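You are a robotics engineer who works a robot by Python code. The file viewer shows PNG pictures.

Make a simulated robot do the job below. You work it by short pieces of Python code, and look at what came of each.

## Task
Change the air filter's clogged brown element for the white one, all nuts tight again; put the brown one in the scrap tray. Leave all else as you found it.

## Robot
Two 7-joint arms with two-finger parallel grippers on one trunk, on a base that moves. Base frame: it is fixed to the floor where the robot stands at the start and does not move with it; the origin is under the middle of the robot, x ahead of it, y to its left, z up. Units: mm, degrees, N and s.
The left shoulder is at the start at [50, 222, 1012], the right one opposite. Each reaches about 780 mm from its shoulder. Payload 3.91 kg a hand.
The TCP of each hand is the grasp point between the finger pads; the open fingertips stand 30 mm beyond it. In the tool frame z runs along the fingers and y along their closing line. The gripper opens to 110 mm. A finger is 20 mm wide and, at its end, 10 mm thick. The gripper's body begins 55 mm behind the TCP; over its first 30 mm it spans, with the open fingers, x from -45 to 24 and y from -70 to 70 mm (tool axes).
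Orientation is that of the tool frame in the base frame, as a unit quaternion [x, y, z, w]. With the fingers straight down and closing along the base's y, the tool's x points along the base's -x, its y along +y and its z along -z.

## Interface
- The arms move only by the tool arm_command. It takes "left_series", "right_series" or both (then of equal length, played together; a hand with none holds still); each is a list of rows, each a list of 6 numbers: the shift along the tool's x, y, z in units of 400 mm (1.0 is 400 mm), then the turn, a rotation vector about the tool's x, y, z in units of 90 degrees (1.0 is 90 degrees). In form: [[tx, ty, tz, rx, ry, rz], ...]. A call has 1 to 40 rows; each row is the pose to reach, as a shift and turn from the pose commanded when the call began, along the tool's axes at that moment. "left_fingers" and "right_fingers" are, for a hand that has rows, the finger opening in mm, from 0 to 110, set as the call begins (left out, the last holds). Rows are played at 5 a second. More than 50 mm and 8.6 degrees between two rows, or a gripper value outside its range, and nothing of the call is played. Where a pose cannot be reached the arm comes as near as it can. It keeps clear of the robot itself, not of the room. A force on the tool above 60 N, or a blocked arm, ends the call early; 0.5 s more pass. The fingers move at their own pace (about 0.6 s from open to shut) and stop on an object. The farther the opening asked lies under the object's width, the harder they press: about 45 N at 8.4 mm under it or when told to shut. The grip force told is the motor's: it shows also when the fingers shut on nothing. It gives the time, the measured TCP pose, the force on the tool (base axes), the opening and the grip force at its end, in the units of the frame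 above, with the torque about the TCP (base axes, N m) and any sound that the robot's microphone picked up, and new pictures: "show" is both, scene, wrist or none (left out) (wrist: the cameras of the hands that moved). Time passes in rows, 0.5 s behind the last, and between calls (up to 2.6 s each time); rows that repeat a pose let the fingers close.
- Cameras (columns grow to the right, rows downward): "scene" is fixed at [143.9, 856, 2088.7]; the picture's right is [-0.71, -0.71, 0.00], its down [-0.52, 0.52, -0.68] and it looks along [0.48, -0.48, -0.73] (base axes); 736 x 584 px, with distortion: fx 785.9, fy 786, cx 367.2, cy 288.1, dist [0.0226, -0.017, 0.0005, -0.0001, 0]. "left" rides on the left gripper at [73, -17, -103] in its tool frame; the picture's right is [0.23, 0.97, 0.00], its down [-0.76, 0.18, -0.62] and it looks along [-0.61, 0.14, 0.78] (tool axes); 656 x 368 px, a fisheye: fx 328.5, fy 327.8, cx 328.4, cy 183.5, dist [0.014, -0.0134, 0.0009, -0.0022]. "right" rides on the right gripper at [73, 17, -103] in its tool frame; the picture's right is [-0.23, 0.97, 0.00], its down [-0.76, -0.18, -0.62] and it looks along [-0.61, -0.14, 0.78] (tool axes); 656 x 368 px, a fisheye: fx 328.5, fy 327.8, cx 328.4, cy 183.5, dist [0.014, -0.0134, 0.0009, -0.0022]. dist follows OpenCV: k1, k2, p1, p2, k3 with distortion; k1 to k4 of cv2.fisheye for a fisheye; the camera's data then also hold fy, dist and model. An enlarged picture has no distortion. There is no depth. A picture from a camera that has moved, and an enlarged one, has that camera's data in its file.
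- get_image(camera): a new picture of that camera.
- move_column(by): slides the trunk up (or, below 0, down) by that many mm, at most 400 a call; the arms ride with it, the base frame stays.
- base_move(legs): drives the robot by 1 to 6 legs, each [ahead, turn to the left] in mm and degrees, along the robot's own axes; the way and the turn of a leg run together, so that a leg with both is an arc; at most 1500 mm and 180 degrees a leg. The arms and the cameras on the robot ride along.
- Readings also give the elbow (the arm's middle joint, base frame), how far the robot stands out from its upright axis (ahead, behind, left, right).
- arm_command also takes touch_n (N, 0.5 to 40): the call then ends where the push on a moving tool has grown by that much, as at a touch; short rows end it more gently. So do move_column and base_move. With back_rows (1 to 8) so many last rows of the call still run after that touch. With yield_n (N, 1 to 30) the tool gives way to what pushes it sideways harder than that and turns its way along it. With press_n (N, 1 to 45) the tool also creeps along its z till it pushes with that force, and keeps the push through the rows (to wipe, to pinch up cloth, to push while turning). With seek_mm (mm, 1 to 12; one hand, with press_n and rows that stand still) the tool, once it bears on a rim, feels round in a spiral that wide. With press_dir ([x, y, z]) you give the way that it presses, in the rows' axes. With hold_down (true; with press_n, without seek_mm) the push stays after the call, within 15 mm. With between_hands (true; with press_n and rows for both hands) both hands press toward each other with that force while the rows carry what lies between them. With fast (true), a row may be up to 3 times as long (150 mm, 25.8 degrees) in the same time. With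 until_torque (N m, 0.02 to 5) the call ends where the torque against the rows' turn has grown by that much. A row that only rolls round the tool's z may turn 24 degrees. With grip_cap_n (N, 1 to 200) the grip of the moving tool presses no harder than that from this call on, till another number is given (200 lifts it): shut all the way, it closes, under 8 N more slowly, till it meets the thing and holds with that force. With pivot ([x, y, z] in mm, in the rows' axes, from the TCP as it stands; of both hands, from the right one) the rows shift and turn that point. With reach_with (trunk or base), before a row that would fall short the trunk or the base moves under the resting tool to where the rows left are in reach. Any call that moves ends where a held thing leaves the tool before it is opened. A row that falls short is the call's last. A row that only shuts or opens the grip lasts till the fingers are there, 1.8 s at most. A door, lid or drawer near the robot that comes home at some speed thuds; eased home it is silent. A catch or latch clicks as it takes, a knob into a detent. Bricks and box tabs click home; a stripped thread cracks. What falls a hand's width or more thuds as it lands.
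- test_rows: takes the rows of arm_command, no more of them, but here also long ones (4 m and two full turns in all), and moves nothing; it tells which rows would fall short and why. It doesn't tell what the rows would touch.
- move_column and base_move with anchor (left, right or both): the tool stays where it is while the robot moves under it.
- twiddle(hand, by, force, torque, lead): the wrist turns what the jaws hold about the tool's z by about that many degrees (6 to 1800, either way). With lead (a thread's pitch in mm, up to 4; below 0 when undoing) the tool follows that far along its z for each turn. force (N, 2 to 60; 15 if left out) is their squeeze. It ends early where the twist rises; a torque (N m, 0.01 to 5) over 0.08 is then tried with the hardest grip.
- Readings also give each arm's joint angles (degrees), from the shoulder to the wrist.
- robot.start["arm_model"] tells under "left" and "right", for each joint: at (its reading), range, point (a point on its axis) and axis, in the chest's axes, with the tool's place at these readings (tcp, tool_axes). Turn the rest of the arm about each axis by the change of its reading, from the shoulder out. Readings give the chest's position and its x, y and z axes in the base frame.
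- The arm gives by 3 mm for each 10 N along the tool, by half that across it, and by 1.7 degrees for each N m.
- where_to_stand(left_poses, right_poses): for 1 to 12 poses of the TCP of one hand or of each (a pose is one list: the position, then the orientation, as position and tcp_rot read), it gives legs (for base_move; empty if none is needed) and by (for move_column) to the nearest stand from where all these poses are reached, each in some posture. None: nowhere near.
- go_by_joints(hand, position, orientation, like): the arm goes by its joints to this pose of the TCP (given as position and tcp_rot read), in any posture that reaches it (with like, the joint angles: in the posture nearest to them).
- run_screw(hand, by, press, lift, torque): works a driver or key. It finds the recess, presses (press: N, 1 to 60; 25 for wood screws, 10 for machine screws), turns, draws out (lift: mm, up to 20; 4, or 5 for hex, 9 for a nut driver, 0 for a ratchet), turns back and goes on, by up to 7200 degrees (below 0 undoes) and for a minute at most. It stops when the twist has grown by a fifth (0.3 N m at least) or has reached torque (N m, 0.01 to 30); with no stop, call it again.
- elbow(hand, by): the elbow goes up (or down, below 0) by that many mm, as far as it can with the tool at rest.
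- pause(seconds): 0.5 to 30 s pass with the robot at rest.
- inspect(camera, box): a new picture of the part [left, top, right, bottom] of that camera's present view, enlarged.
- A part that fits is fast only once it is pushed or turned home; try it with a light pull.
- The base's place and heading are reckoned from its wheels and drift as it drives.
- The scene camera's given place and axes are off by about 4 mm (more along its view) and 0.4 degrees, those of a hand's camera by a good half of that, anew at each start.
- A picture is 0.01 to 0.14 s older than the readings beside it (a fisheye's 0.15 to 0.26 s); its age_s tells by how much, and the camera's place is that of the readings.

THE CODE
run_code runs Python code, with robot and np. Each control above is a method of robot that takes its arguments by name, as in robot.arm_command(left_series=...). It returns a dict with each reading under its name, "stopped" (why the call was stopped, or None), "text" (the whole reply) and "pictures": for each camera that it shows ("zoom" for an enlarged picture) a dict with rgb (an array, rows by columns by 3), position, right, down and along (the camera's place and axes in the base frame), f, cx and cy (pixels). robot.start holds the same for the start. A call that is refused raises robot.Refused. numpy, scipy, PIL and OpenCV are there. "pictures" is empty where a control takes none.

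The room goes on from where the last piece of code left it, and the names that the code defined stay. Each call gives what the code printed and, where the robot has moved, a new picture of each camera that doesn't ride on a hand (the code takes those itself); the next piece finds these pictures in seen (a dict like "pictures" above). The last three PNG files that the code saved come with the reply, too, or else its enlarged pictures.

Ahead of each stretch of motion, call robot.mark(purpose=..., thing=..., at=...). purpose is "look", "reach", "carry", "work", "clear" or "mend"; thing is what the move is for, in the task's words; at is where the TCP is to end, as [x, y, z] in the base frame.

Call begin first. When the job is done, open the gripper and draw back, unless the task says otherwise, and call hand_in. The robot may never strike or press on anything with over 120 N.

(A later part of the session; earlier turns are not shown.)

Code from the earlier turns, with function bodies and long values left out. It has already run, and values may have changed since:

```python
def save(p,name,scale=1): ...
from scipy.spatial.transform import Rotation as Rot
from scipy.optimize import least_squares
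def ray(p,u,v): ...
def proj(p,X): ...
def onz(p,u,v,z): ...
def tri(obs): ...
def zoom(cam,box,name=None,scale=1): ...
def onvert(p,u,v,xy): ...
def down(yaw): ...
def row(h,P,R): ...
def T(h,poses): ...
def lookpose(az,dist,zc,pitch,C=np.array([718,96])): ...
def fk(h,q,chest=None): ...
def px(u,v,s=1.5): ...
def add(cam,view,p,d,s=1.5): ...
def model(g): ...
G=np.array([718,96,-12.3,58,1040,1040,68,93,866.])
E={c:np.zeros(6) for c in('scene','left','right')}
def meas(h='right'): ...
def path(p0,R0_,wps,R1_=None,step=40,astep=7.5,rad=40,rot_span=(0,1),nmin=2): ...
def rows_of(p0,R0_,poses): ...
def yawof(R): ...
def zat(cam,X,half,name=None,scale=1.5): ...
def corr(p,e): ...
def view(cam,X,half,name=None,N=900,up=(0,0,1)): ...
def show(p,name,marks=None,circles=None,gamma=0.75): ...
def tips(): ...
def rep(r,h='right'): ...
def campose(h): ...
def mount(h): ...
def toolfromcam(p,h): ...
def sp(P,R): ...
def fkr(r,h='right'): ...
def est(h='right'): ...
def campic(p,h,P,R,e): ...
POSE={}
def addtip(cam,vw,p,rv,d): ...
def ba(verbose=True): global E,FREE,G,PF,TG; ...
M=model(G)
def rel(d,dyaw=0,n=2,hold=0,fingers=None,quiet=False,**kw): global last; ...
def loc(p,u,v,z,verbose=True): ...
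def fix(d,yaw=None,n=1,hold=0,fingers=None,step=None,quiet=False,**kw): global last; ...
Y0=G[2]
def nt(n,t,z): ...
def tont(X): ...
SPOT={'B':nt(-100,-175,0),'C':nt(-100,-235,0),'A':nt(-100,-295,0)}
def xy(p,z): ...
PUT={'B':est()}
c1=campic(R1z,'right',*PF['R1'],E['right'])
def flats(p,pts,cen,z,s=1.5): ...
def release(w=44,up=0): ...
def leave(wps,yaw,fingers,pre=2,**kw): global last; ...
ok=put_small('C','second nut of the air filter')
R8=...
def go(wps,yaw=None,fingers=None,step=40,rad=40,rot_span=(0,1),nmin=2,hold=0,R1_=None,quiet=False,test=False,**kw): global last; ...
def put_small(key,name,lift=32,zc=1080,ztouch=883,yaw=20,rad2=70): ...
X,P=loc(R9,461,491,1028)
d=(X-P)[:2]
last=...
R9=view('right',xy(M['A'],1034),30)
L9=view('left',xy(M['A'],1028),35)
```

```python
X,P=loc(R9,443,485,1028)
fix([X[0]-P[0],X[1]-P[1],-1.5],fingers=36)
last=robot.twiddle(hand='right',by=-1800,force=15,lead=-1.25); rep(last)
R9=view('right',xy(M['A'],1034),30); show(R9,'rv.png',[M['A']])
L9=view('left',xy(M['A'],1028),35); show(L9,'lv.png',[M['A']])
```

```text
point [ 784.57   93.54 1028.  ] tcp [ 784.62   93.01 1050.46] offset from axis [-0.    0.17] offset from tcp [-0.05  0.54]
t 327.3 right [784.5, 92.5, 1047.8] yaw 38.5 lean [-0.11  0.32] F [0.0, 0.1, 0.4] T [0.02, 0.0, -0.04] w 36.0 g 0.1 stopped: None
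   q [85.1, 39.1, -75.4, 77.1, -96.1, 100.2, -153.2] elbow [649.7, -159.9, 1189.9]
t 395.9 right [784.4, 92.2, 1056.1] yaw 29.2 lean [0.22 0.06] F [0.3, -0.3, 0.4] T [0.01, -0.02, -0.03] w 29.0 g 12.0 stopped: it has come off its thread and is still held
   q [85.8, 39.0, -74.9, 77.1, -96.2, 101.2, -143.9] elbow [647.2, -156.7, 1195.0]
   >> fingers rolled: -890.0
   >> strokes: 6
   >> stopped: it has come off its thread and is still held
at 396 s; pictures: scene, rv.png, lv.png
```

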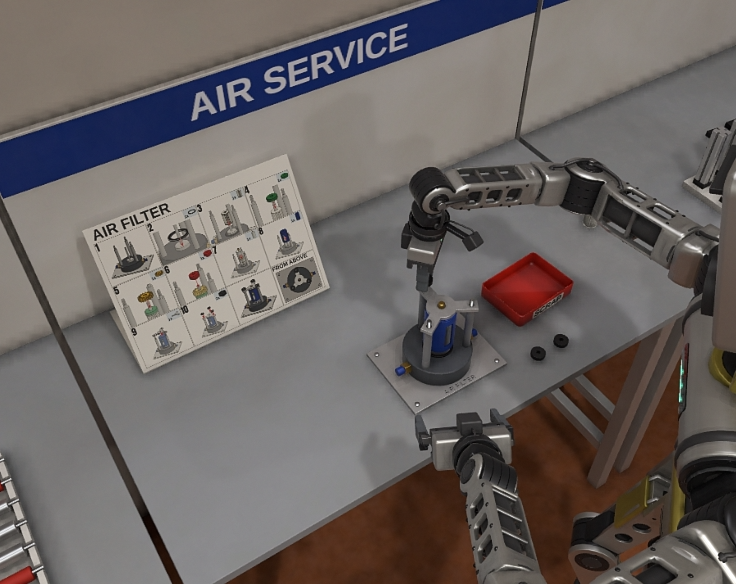

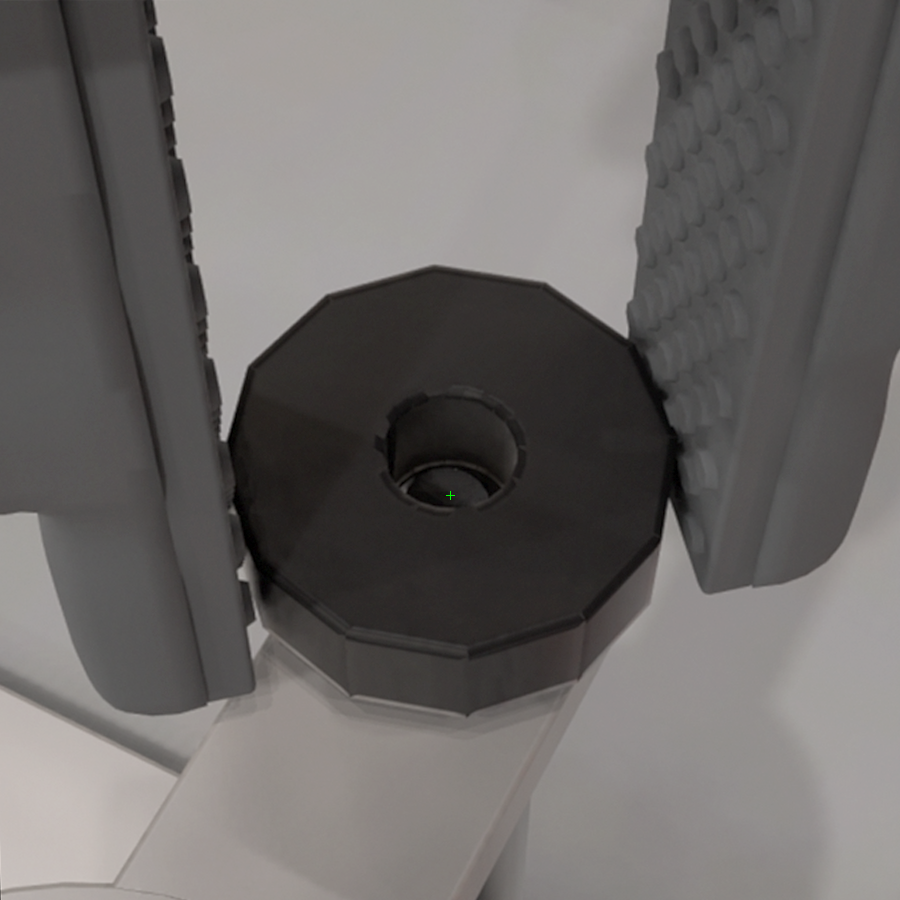

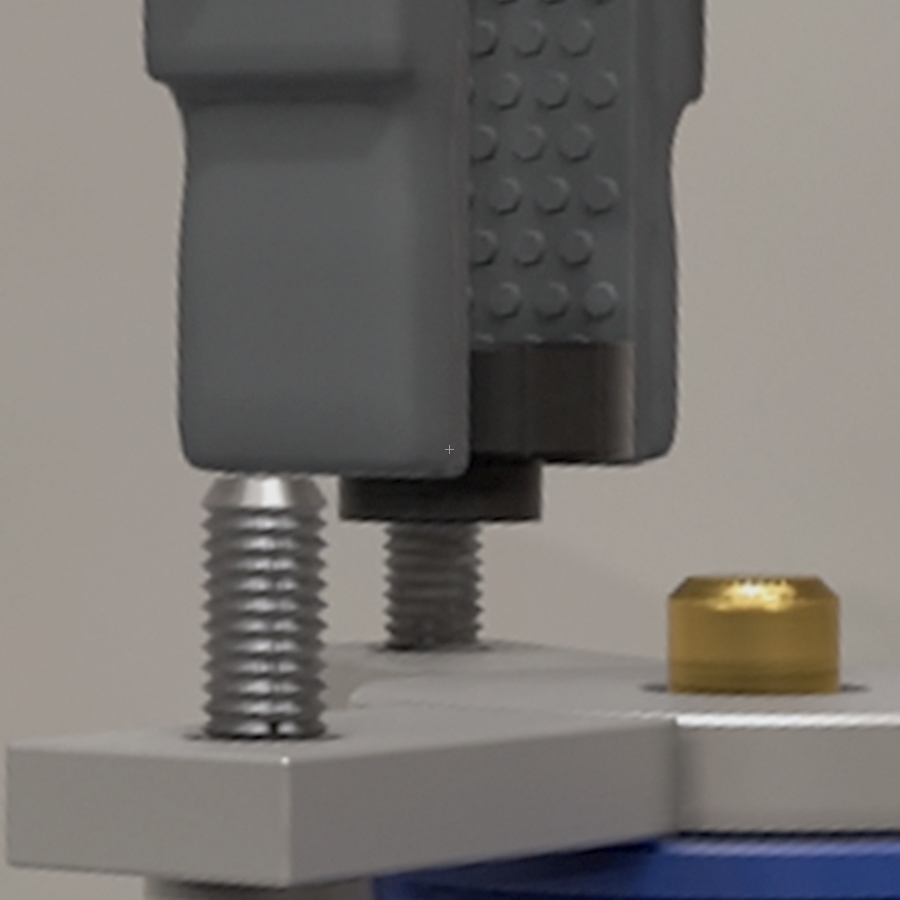

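```python
ok=put_small('A','third nut of the air filter',ztouch=884)
Sv=view('scene',xy(M['pin'],1012),80); show(Sv,'sv.png',[M[k] for k in('A','B','C','pin')]+[nt(65*np.cos(a)-s*10*np.sin(a),65*np.sin(a)+s*10*np.cos(a),1012) for a in np.radians([0,120,240]) for s in(-1,1)],circles=[(xy(M['pin'],1012),27)])
for n,(u,v) in dict(d1=(310,470),d2=(470,351),d3=(649,505),d4=(510,631),eC=(881,423),aC=(628,434),aC2=(650,543),eB=(232,150),aB=(422,354),aB2=(325,417),h1=(431,492),h2=(530,502)).items():
    X=tont(onz(c1,*px(u,v),1012)); a=np.radians({'C':120,'B':240}.get(n[1],0)); print(n,np.hypot(*X[:2]).round(1),(X[0]*np.cos(a)+X[1]*np.sin(a)).round(1),(-X[0]*np.sin(a)+X[1]*np.cos(a)).round(1))
Lv=view('left',nt(0,0,1005),75); show(Lv,'lv.png',[M[k] for k in('A','B','C','pin')])
```

```text
t 399.2 right [574.3, -164.2, 891.4] yaw 20.0 lean [0.11 0.02] F [0.1, -0.9, -0.2] T [0.03, -0.02, -0.01] w 28.6 g 43.1 stopped: None
   q [65.5, 100.2, -99.4, 135.8, -112.5, 64.1, -131.1] elbow [467.2, -397.4, 1213.7]
   err [ 0.79  0.12 -0.97] rows 15
t 400.5 right [574.8, -165.2, 885.1] yaw 20.0 lean [0. 0.] F [0.6, 0.3, 1.5] T [-0.02, 0.0, 0.01] w 28.6 g 43.4 stopped: stopped in row 4 (right hand): the force on the tool changed by as much as was asked; the commanded pose now lies on the row's line, as far along as the tool got
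   q [64.5, 99.2, -100.2, 134.9, -113.9, 62.8, -130.5] elbow [468.0, -395.5, 1210.2]
   >> stopped in row 4 (right hand): the force on the tool changed by as much as was asked; the commanded pose now lies on the row's line, as far along as the tool got
A [ 574.61 -164.5   884.64]
d1 27.7 7.9 -26.6
d2 27.2 -25.2 -10.4
d3 27.3 -10.6 25.2
d4 28.3 24.9 13.4
eC 67.4 66.7 10.2
aC 27.9 25.9 10.4
aC2 28.4 26.1 -11.1
eB 66.8 66.1 -10.1
aB 27.2 25.3 -10.0
aB2 27.4 25.1 10.9
h1 8.3 3.2 -7.7
h2 7.8 -2.3 7.5
at 401 s; pictures: scene, sv.png, lv.png
```

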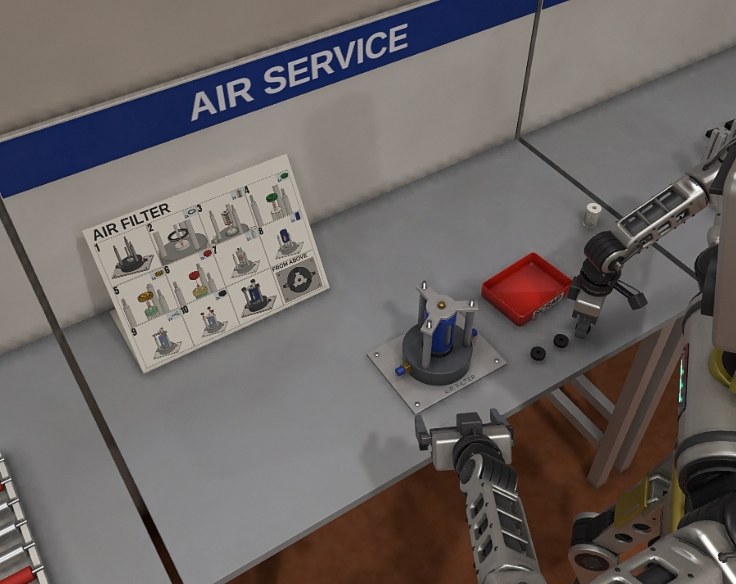

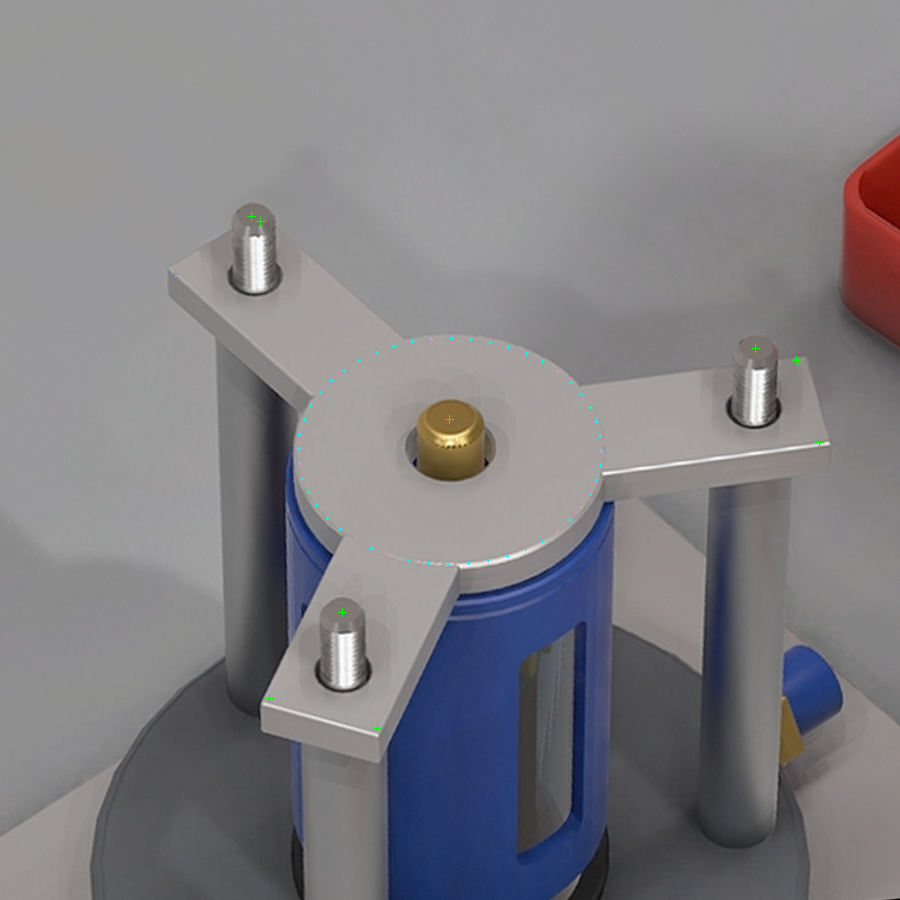

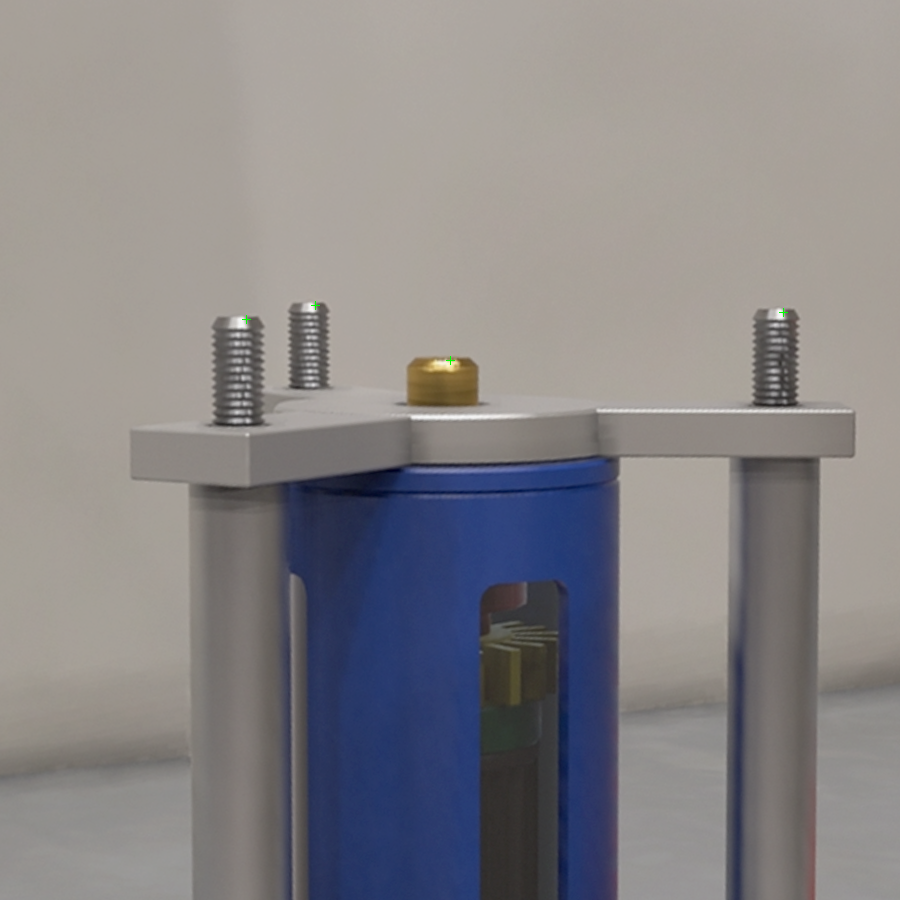

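```python
robot.mark(purpose='clear',thing='third nut of the air filter',at=list(meas()[0])); release()
SPG=nt(19.5*np.cos(np.radians(120)),19.5*np.sin(np.radians(120)),1035.5); YS=Y0+30
robot.mark(purpose='reach',thing='spider clamp of the air filter',at=list(SPG))
p0=est()[0]
def go2(wps,yaw,fingers,k,**kw):
    """as go, but the fingers change only after k rows"""
    global last
    p0,R0_=est()
    ps=path(p0,R0_,wps,down(yaw),**kw)
    t=robot.test_rows(right_series=rows_of(p0,R0_,ps))['text']; assert 'every row is in reach' in t,t
    last=robot.arm_command(right_series=rows_of(p0,R0_,ps[:k]))
    last=robot.arm_command(right_series=rows_of(*ps[k-1],ps[k:]),right_fingers=fingers); rep(last)
go([xy(p0,1105),xy(SPG,1100),xy(SPG,1066)],yaw=YS,rad=[80,30],rot_span=(0.15,0.9),fingers=None,test=True)
# the next nut lies 60 mm away: the fingertips clear it after the first 20 mm of lift
ps=path(*est(),[xy(p0,1105),xy(SPG,1100),xy(SPG,1066)],down(YS),rad=[80,30]); print([p[0] for p in ps[:3]])
go2([xy(p0,1105),xy(SPG,1100),xy(SPG,1066)],YS,108,2,rad=[80,30],rot_span=(0.15,0.9))
R10=view('right',xy(M['pin'],1020),72); show(R10,'rv.png',[M[k] for k in('A','B','C','pin')])
```

```text
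15 every row is in reach
[array([ 574.65, -164.49,  904.35]), array([ 574.65, -164.49,  943.82]), array([ 574.65, -164.49,  983.3 ])]
t 405.1 right [722.7, 122.3, 1066.1] yaw 18.3 lean [ 0.04 -0.23] F [-0.4, -0.6, 0.1] T [0.01, 0.0, -0.01] w 108.2 g 0.0 stopped: None
   q [89.2, 38.0, -79.6, 88.5, -90.9, 100.1, -119.5] elbow [649.1, -151.6, 1205.7]
at 405 s; pictures: scene, rv.png
```

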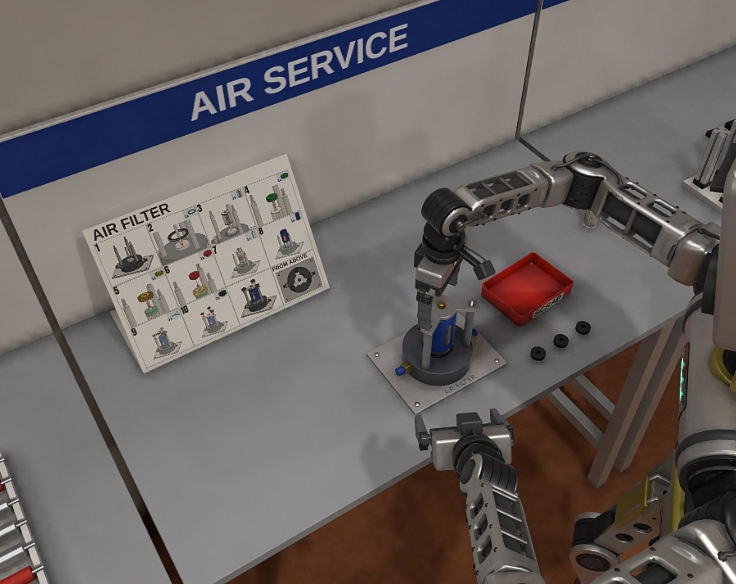

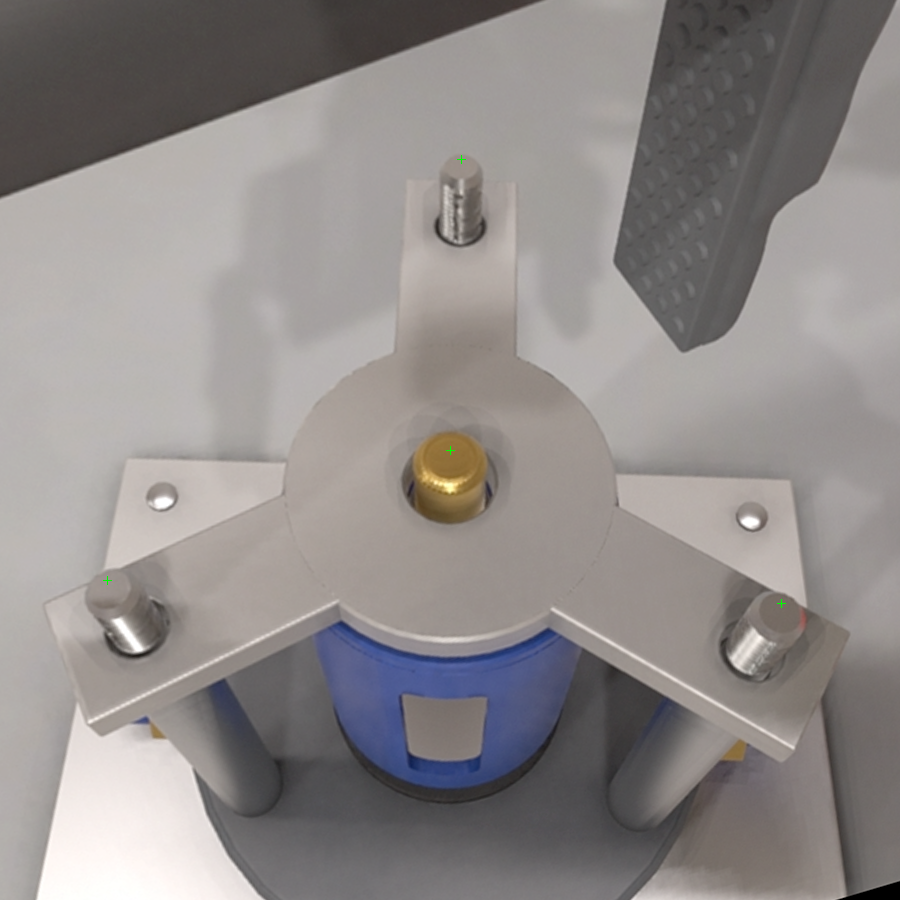

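```python
POSE['R10']=est(); add('right','R10',R10,dict(A=(461,170),B=(781,611),C=(108,588),pin=(450,457),FL=(161,496),FR=(751,516)),1)
ba(); M=model(G); Cxy=G[:2].copy(); Y0=G[2]
nv=np.array([np.cos(np.radians(Y0)),np.sin(np.radians(Y0))]); tv=np.array([-nv[1],nv[0]])
SPG=nt(19.5*np.cos(np.radians(120)),19.5*np.sin(np.radians(120)),G[4]+7.5); YS=Y0+30
d=SPG-PF['R10'][0]; print(d,YS,yawof(PF['R10'][1]))
fix(d,yaw=YS,n=3,fingers=104)
L11=view('left',nt(0,0,1005),75); show(L11,'lv.png',[M[k] for k in('A','B','C','pin')])
R11=view('right',xy(SPG,1012),68); show(R11,'rv.png',[M[k] for k in('A','B','C','pin')])
```

```text
G [ 730.46  104.35  -11.61   54.97 1027.68 1019.65   69.94   94.96  859.7 ] 
sd [0.43 0.42 0.11 0.12 0.5  0.53 0.16 0.19 0.79]
{'scene': array([-0.3 ,  8.93, -4.31, -0.15, -0.74, -0.37]), 'left': array([ 1.51, -2.3 , -1.93, -0.12,  0.01,  0.13]), 'right': array([ 0.79, -0.46, -2.16, -0.48, -0.09, -0.01])} [-0.85 -0.93 -0.4 ] [ 9.74  0.91 29.96]
sd right [0.23 0.3  0.54 0.08 0.09 0.1 ]
{'NR': array([642.84,  25.41, 859.7 ]), 'NL': array([681.05, 211.44, 859.7 ]), 'FR': array([779.87,  -2.74, 859.7 ]), 'FL': array([818.08, 183.29, 859.7 ]), 'pin': array([ 730.46,  104.35, 1019.65]), 'A': array([ 784.31,   93.29, 1027.68]), 'B': array([ 693.96,   63.24, 1027.68]), 'C': array([ 713.12,  156.51, 1027.68])}
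{}
rms 0.6014136938018909 [('R2', 'B', array([-1.4,  1.6])), ('R10', 'A', array([-0.3, -1.7]))]
[-0.46 -0.53 -0.03 -0.11  0.51 -0.62  0.39 -0.95  0.27 -0.15  0.53  0.07
 -0.26  0.44  0.13  0.5  -0.44  2.73  0.79  0.02  0.07 -0.06 -0.46  0.21
  0.01  0.25 -0.67 -0.49]
L0 [ 0.    0.27  0.15  0.03 -0.02  0.  ] [ 377.78  145.73 1240.63]
L1 [-0.08 -0.52  0.16  0.01 -0.05 -0.06] [ 465.5   357.46 1240.53]
L2 [ 0.61  0.47 -0.04 -0.02  0.04  0.03] [ 528.2   287.81 1042.87]
L3 [-0.16 -0.29 -0.61  0.02  0.02 -0.01] [ 527.75  288.53 1042.43]
R0 [ 0.03 -0.23 -0.16 -0.02  0.01  0.01] [ 391.58  -96.83 1198.18]
R1 [ 0.05 -1.45  0.55 -0.02 -0.08 -0.  ] [ 593.24  150.5  1197.59]
R10 [ 1.02  0.81  1.2  -0.05 -0.   -0.01] [ 724.31  124.28 1067.7 ]
R2 [-0.72  0.89 -0.64  0.07  0.03 -0.02] [ 695.9    66.87 1093.15]
R3 [-0.7  -0.01 -0.59  0.04 -0.04  0.03] [ 694.19   65.52 1043.24]
[ -0.    -1.43 -32.52] 18.39222144952343 18.341395930480793
t 406.1 right [723.8, 120.8, 1032.9] yaw 18.3 lean [0.08 0.24] F [-0.3, -0.3, 0.5] T [0.0, 0.01, -0.01] w 103.6 g 0.1 stopped: None
   q [85.7, 38.9, -80.8, 89.6, -93.3, 96.2, -119.7] elbow [649.1, -158.5, 1193.4]
at 406 s; pictures: scene, lv.png, rv.png
```

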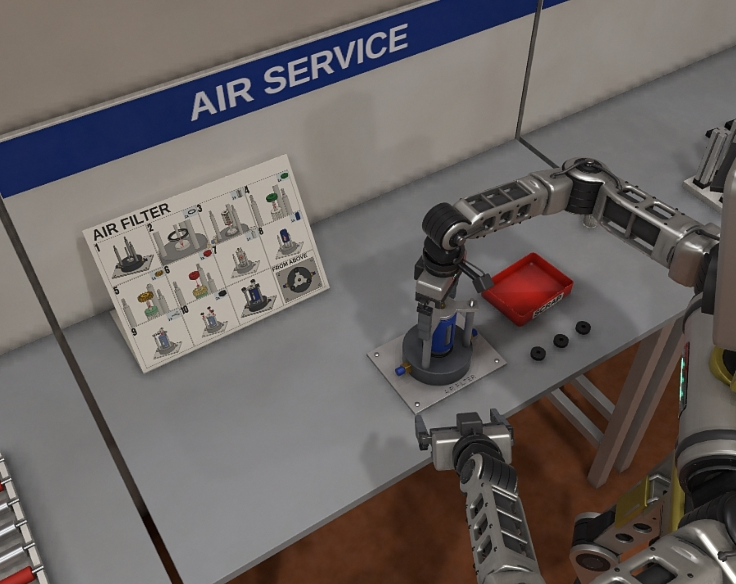

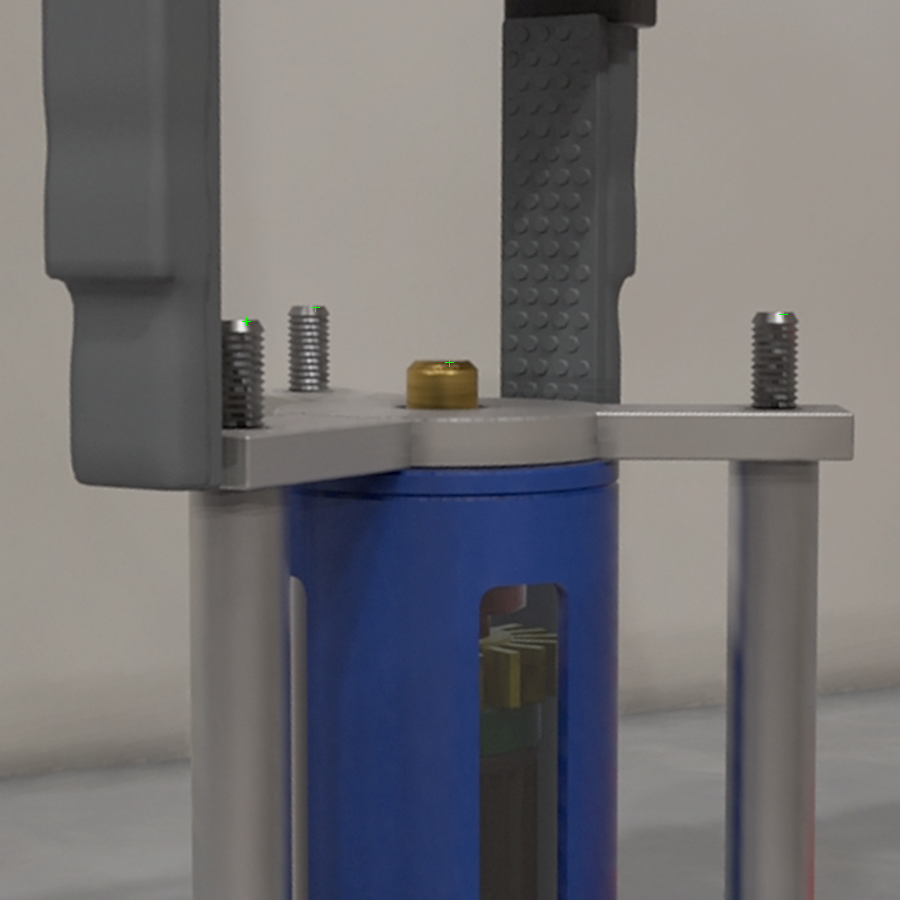

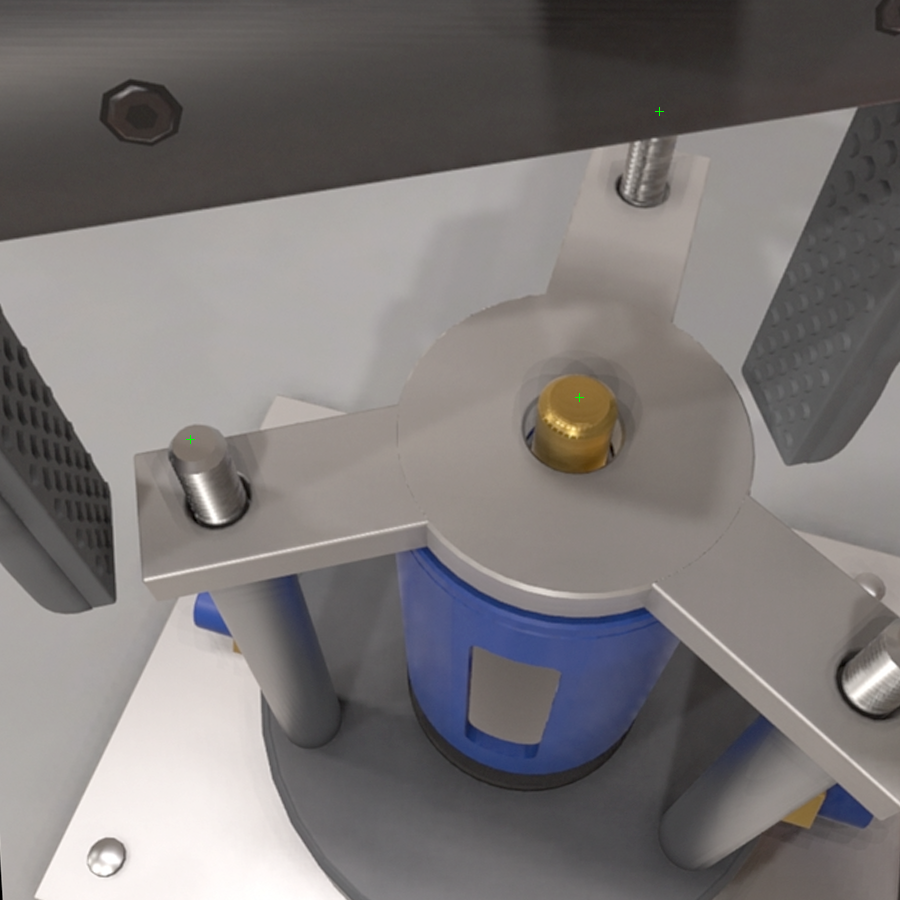

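```python
rel([0,0,1.3],n=1,hold=2,fingers=82)
PICK={'spider':est()}; print(PICK['spider'][0])
SPOT['spider']=nt(25,-440,0)
robot.mark(purpose='carry',thing='spider clamp of the air filter',at=list(xy(SPOT['spider'],882)))
rel([0,0,32],n=4,touch_n=15)
L11=view('left',nt(0,0,1020),75); show(L11,'lv.png')
R11=view('right',xy(SPG,1040),68); show(R11,'rv.png')
```

```text
t 406.8 right [724.4, 121.7, 1034.8] yaw 18.3 lean [-0.02  0.11] F [0.4, -0.5, -0.4] T [0.05, 0.02, -0.01] w 93.8 g 44.7 stopped: None
   q [85.9, 38.8, -80.8, 89.6, -93.2, 96.4, -119.7] elbow [646.6, -156.6, 1194.4]
[ 724.13  122.8  1034.66]
t 408.4 right [725.1, 122.7, 1066.6] yaw 18.3 lean [-0.02  0.11] F [-0.2, 0.3, -0.1] T [0.01, 0.01, -0.02] w 93.8 g 44.8 stopped: None
   q [89.0, 38.3, -79.2, 88.7, -91.0, 99.9, -119.8] elbow [648.0, -151.6, 1204.8]
at 408 s; pictures: scene, lv.png, rv.png
```

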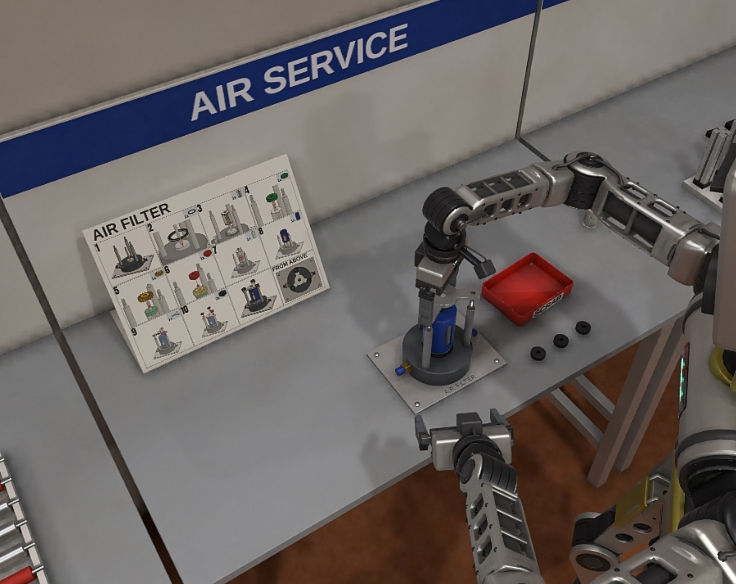

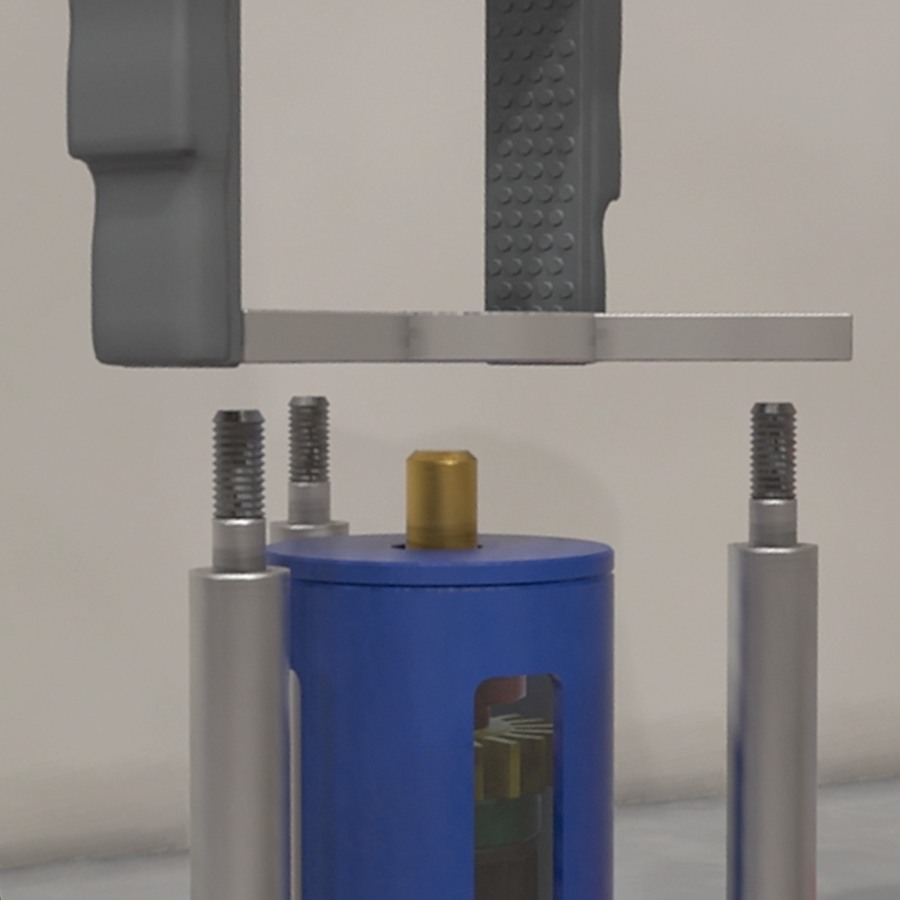

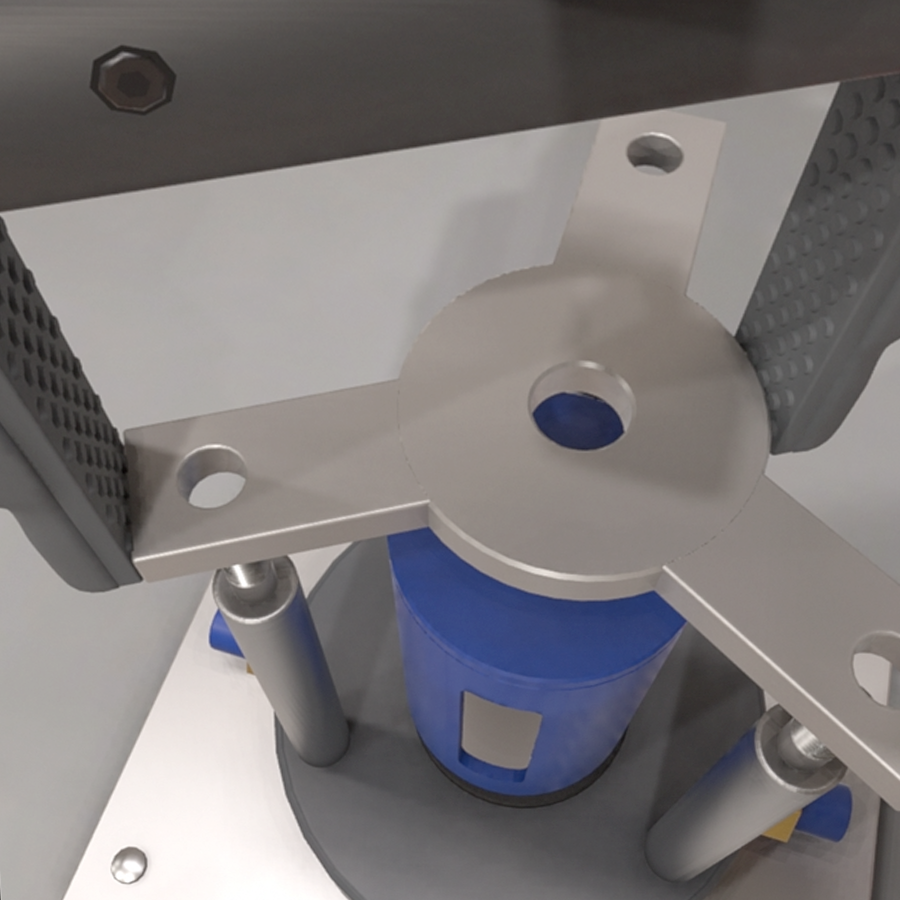

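```python
SPREF=(R11,L11,est())
s=nt(25,-425,0); SPOT['spider']=s; p0=est()[0]
go([p0+[0,0,15],xy(s,1060),xy(s,891)],yaw=-15,rad=[12,90],rot_span=(0.1,0.85))
rel([0,0,-15],n=4,touch_n=2.5)
PUT['spider']=est(); print(PUT['spider'][0])
R12=view('right',xy(s,858),80,'rv.png')
```

```text
t 412.2 right [672.3, -317.2, 889.0] yaw -14.8 lean [-0.11  0.01] F [0.1, -0.7, -0.6] T [0.02, 0.02, 0.0] w 93.8 g 44.9 stopped: None
   q [79.3, 106.7, -106.5, 103.1, -93.2, 63.3, -139.9] elbow [436.4, -406.6, 1212.3]
   err [ 3.21  0.13 -1.75] rows 17
t 413.6 right [670.7, -318.5, 880.4] yaw -14.8 lean [0. 0.] F [-0.3, -0.1, 1.4] T [0.06, -0.04, 0.0] w 93.8 g 44.9 stopped: stopped in row 4 (right hand): the force on the tool changed by as much as was asked; the commanded pose now lies on the row's line, as far along as the tool got
   q [78.4, 106.0, -107.7, 102.6, -93.3, 61.2, -139.7] elbow [433.8, -410.8, 1210.7]
   >> stopped in row 4 (right hand): the force on the tool changed by as much as was asked; the commanded pose now lies on the row's line, as far along as the tool got
[ 670.78 -317.28  879.92]
at 414 s; pictures: scene, rv.png
```

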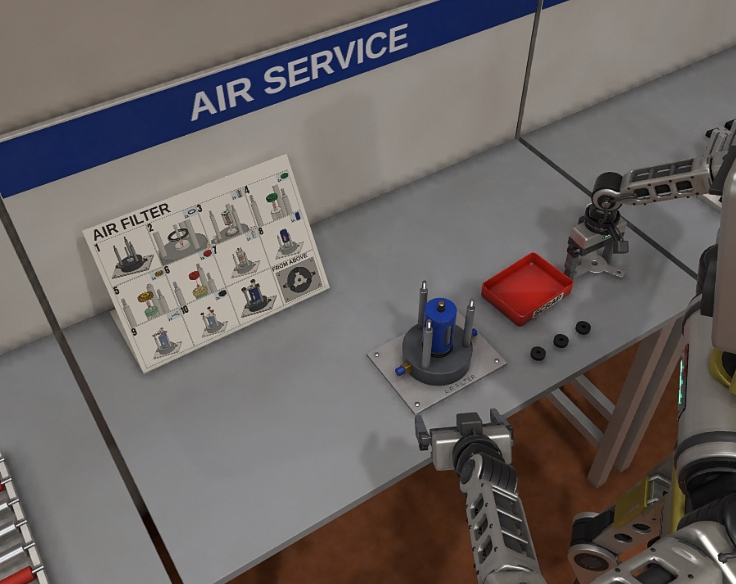

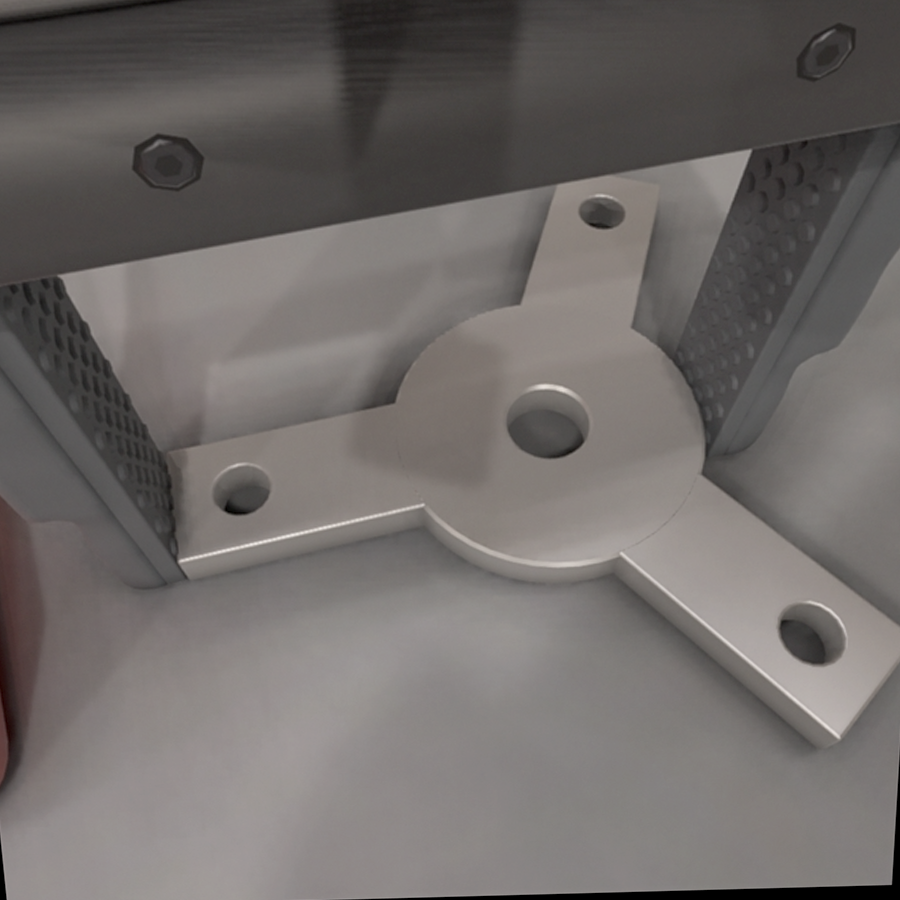

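```python
robot.mark(purpose='clear',thing='spider clamp of the air filter',at=list(meas()[0])); release(102)
ZS=G[4]
robot.mark(purpose='reach',thing='blue guard of the air filter',at=list(nt(0,0,1005)))
p0=est()[0]
go2([xy(p0,1100),nt(0,0,1100),nt(0,0,1062)],Y0,76,2,rad=[110,30],rot_span=(0.15,0.9))
R13=view('right',nt(0,0,1015),72); show(R13,'rv.png',[M[k] for k in('A','B','C','pin')])
```

```text
t 418.7 right [728.2, 102.4, 1064.1] yaw -11.8 lean [ 0.09 -0.24] F [0.8, 0.5, 0.3] T [-0.03, 0.0, 0.05] w 75.9 g 0.0 stopped: None
   q [88.6, 41.2, -78.6, 90.1, -91.1, 100.7, -91.1] elbow [644.9, -166.1, 1203.0]
at 419 s; pictures: scene, rv.png
```

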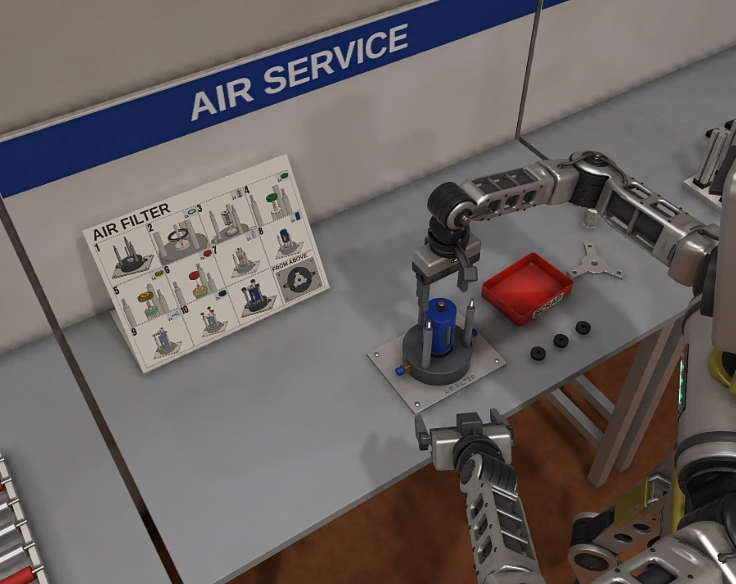

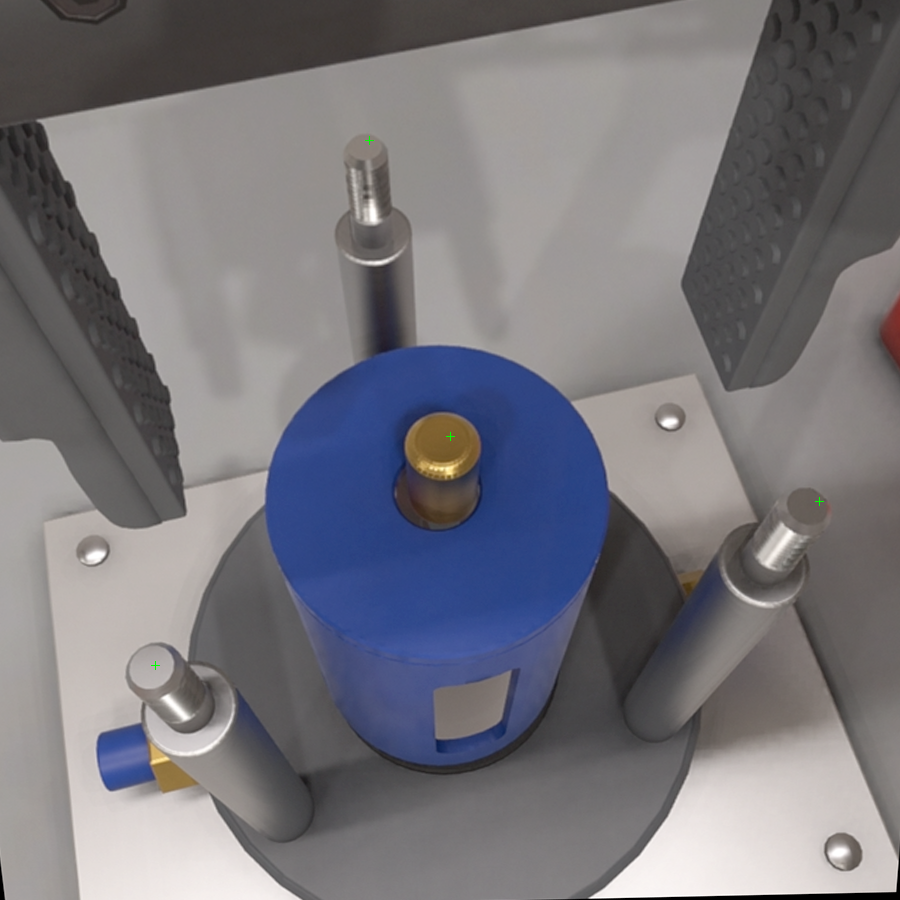

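```python
def truepose(p,picks,extra={}):
    P,R=est(); MM=dict(M); MM.update(extra)
    def f(x):
        q=campic(p,'right',P+x[:3],Rot.from_rotvec(x[3:],degrees=True)*R,E['right'])
        return np.r_[np.ravel([(proj(q,MM[n])[0]-uv)/1.5 for n,uv in picks.items()]),x[:3]/1.2,x[3:]/0.08]
    s=least_squares(f,np.zeros(6)); print('true',P+s.x[:3],'corr',s.x,'res',s.fun[:-6])
    return P+s.x[:3],Rot.from_rotvec(s.x[3:],degrees=True)*R
def circfit(q,pts,z):
    X=np.array([onz(q,u,v,z)[:2] for u,v in pts])
    s=least_squares(lambda c:np.linalg.norm(X-c[:2],axis=1)-c[2],[*X.mean(0),15]); return s.x,np.abs(s.fun).max()
pk=dict(A=(366,149),B=(808,509),C=(153,670),pin=(443,440),FL=(92,549),FR=(670,416),NR=(843,851))
P,R=truepose(R13,pk); POSE['R13']=est(); add('right','R13',R13,pk,1)
q=campic(R13,'right',P,R,E['right'])
gc=circfit(q,[(266,500),(425,345),(608,505),(440,661),(320,392),(560,400),(560,610),(320,610)],1003.2); print(gc,gc[0][:2]-Cxy)
fix(np.r_[gc[0][:2],1005]-P,yaw=Y0,n=4)
rel([0,0,0],n=1,hold=2,fingers=50)
PICK['guard']=est(); print(PICK['guard'][0])
L14=view('left',nt(0,0,965),75); show(L14,'lv.png')
R14=view('right',nt(0,0,1000),60); show(R14,'rv.png')
```

```text
true [ 729.98  104.1  1065.76] corr [ 0.3   0.47  2.42 -0.05  0.18  0.01] res [-0.79 -0.37 -0.36 -1.27 -0.4  -1.03  0.27  1.38  0.32  1.33  0.55  0.45
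  1.39  0.81]
(array([729.94, 105.83,  29.06]), np.float64(0.7009306319929678)) [-0.52  1.48]
t 419.9 right [730.8, 105.3, 1001.7] yaw -11.5 lean [0.05 0.46] F [0.4, 0.0, 0.4] T [-0.01, 0.01, 0.01] w 75.9 g 0.1 stopped: None
   q [82.3, 41.8, -80.9, 91.0, -95.7, 93.5, -91.7] elbow [646.8, -173.7, 1175.6]
t 420.9 right [730.7, 105.2, 1001.8] yaw -11.5 lean [0.16 0.44] F [0.2, -0.4, -0.3] T [-0.01, -0.03, 0.03] w 58.5 g 38.2 stopped: None
   q [82.3, 41.9, -80.9, 91.1, -95.7, 93.5, -91.7] elbow [646.8, -173.7, 1175.6]
[ 730.18  105.85 1002.4 ]
at 421 s; pictures: scene, lv.png, rv.png
```

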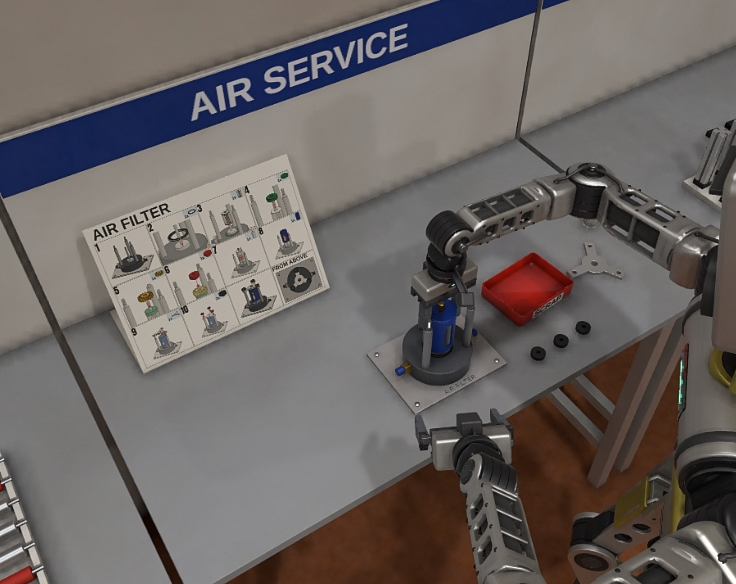

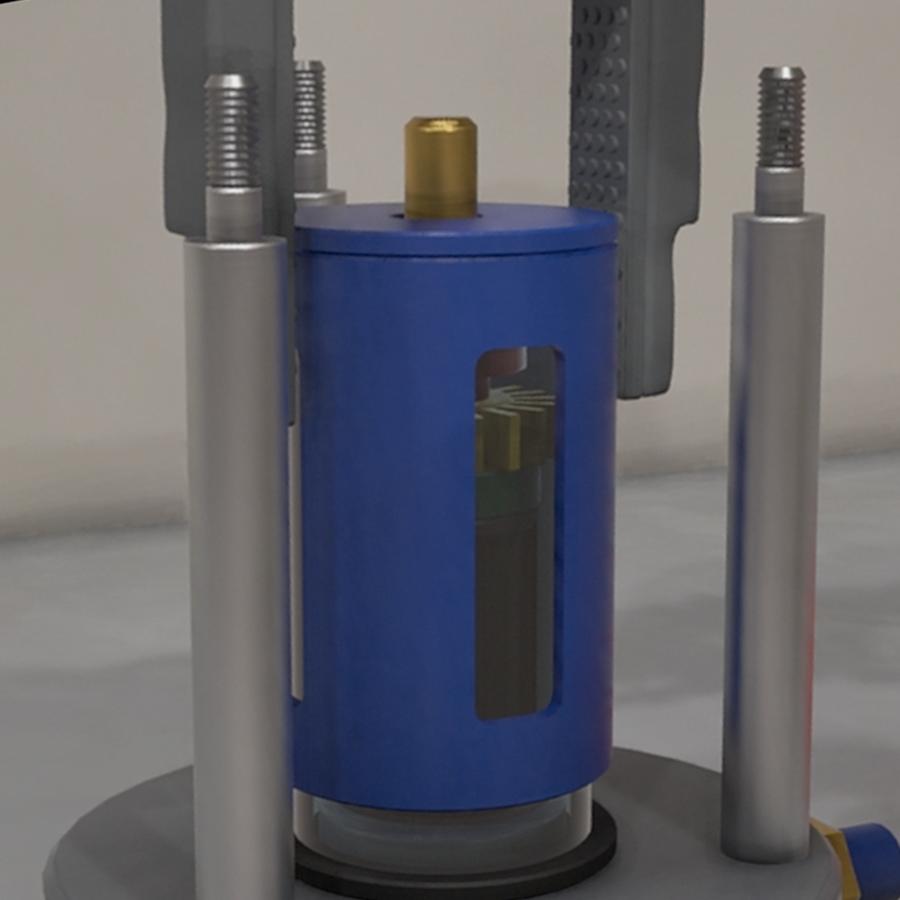

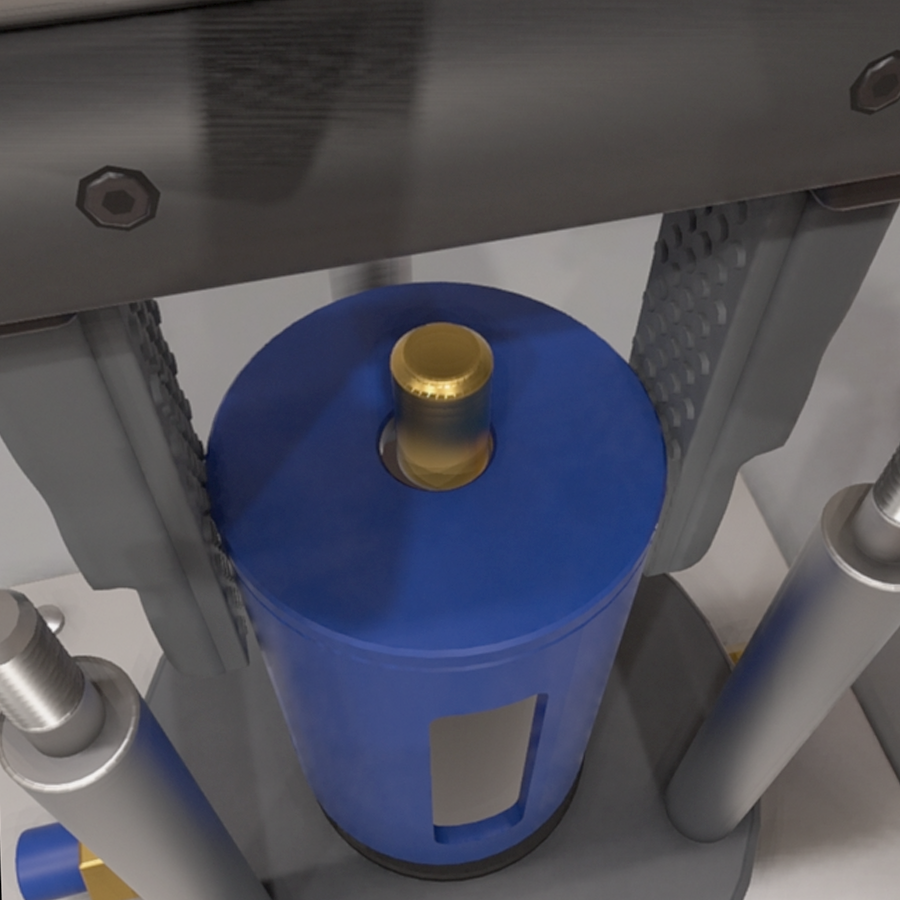

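```python
SPOT['guard']=nt(165,-265,0)
robot.mark(purpose='carry',thing='blue guard of the air filter',at=list(xy(SPOT['guard'],945)))
fix([0.3,-0.6,40],yaw=Y0,n=4)
L14=view('left',nt(0,0,945),75); show(L14,'lv.png')
```

```text
t 422.1 right [731.6, 103.8, 1042.0] yaw -11.4 lean [-0.22  0.14] F [0.2, -0.1, -1.3] T [0.02, 0.02, -0.01] w 58.5 g 37.6 stopped: None
   q [87.1, 41.6, -80.5, 90.3, -92.0, 97.6, -91.8] elbow [643.0, -167.4, 1195.6]
at 422 s; pictures: scene, lv.png
```

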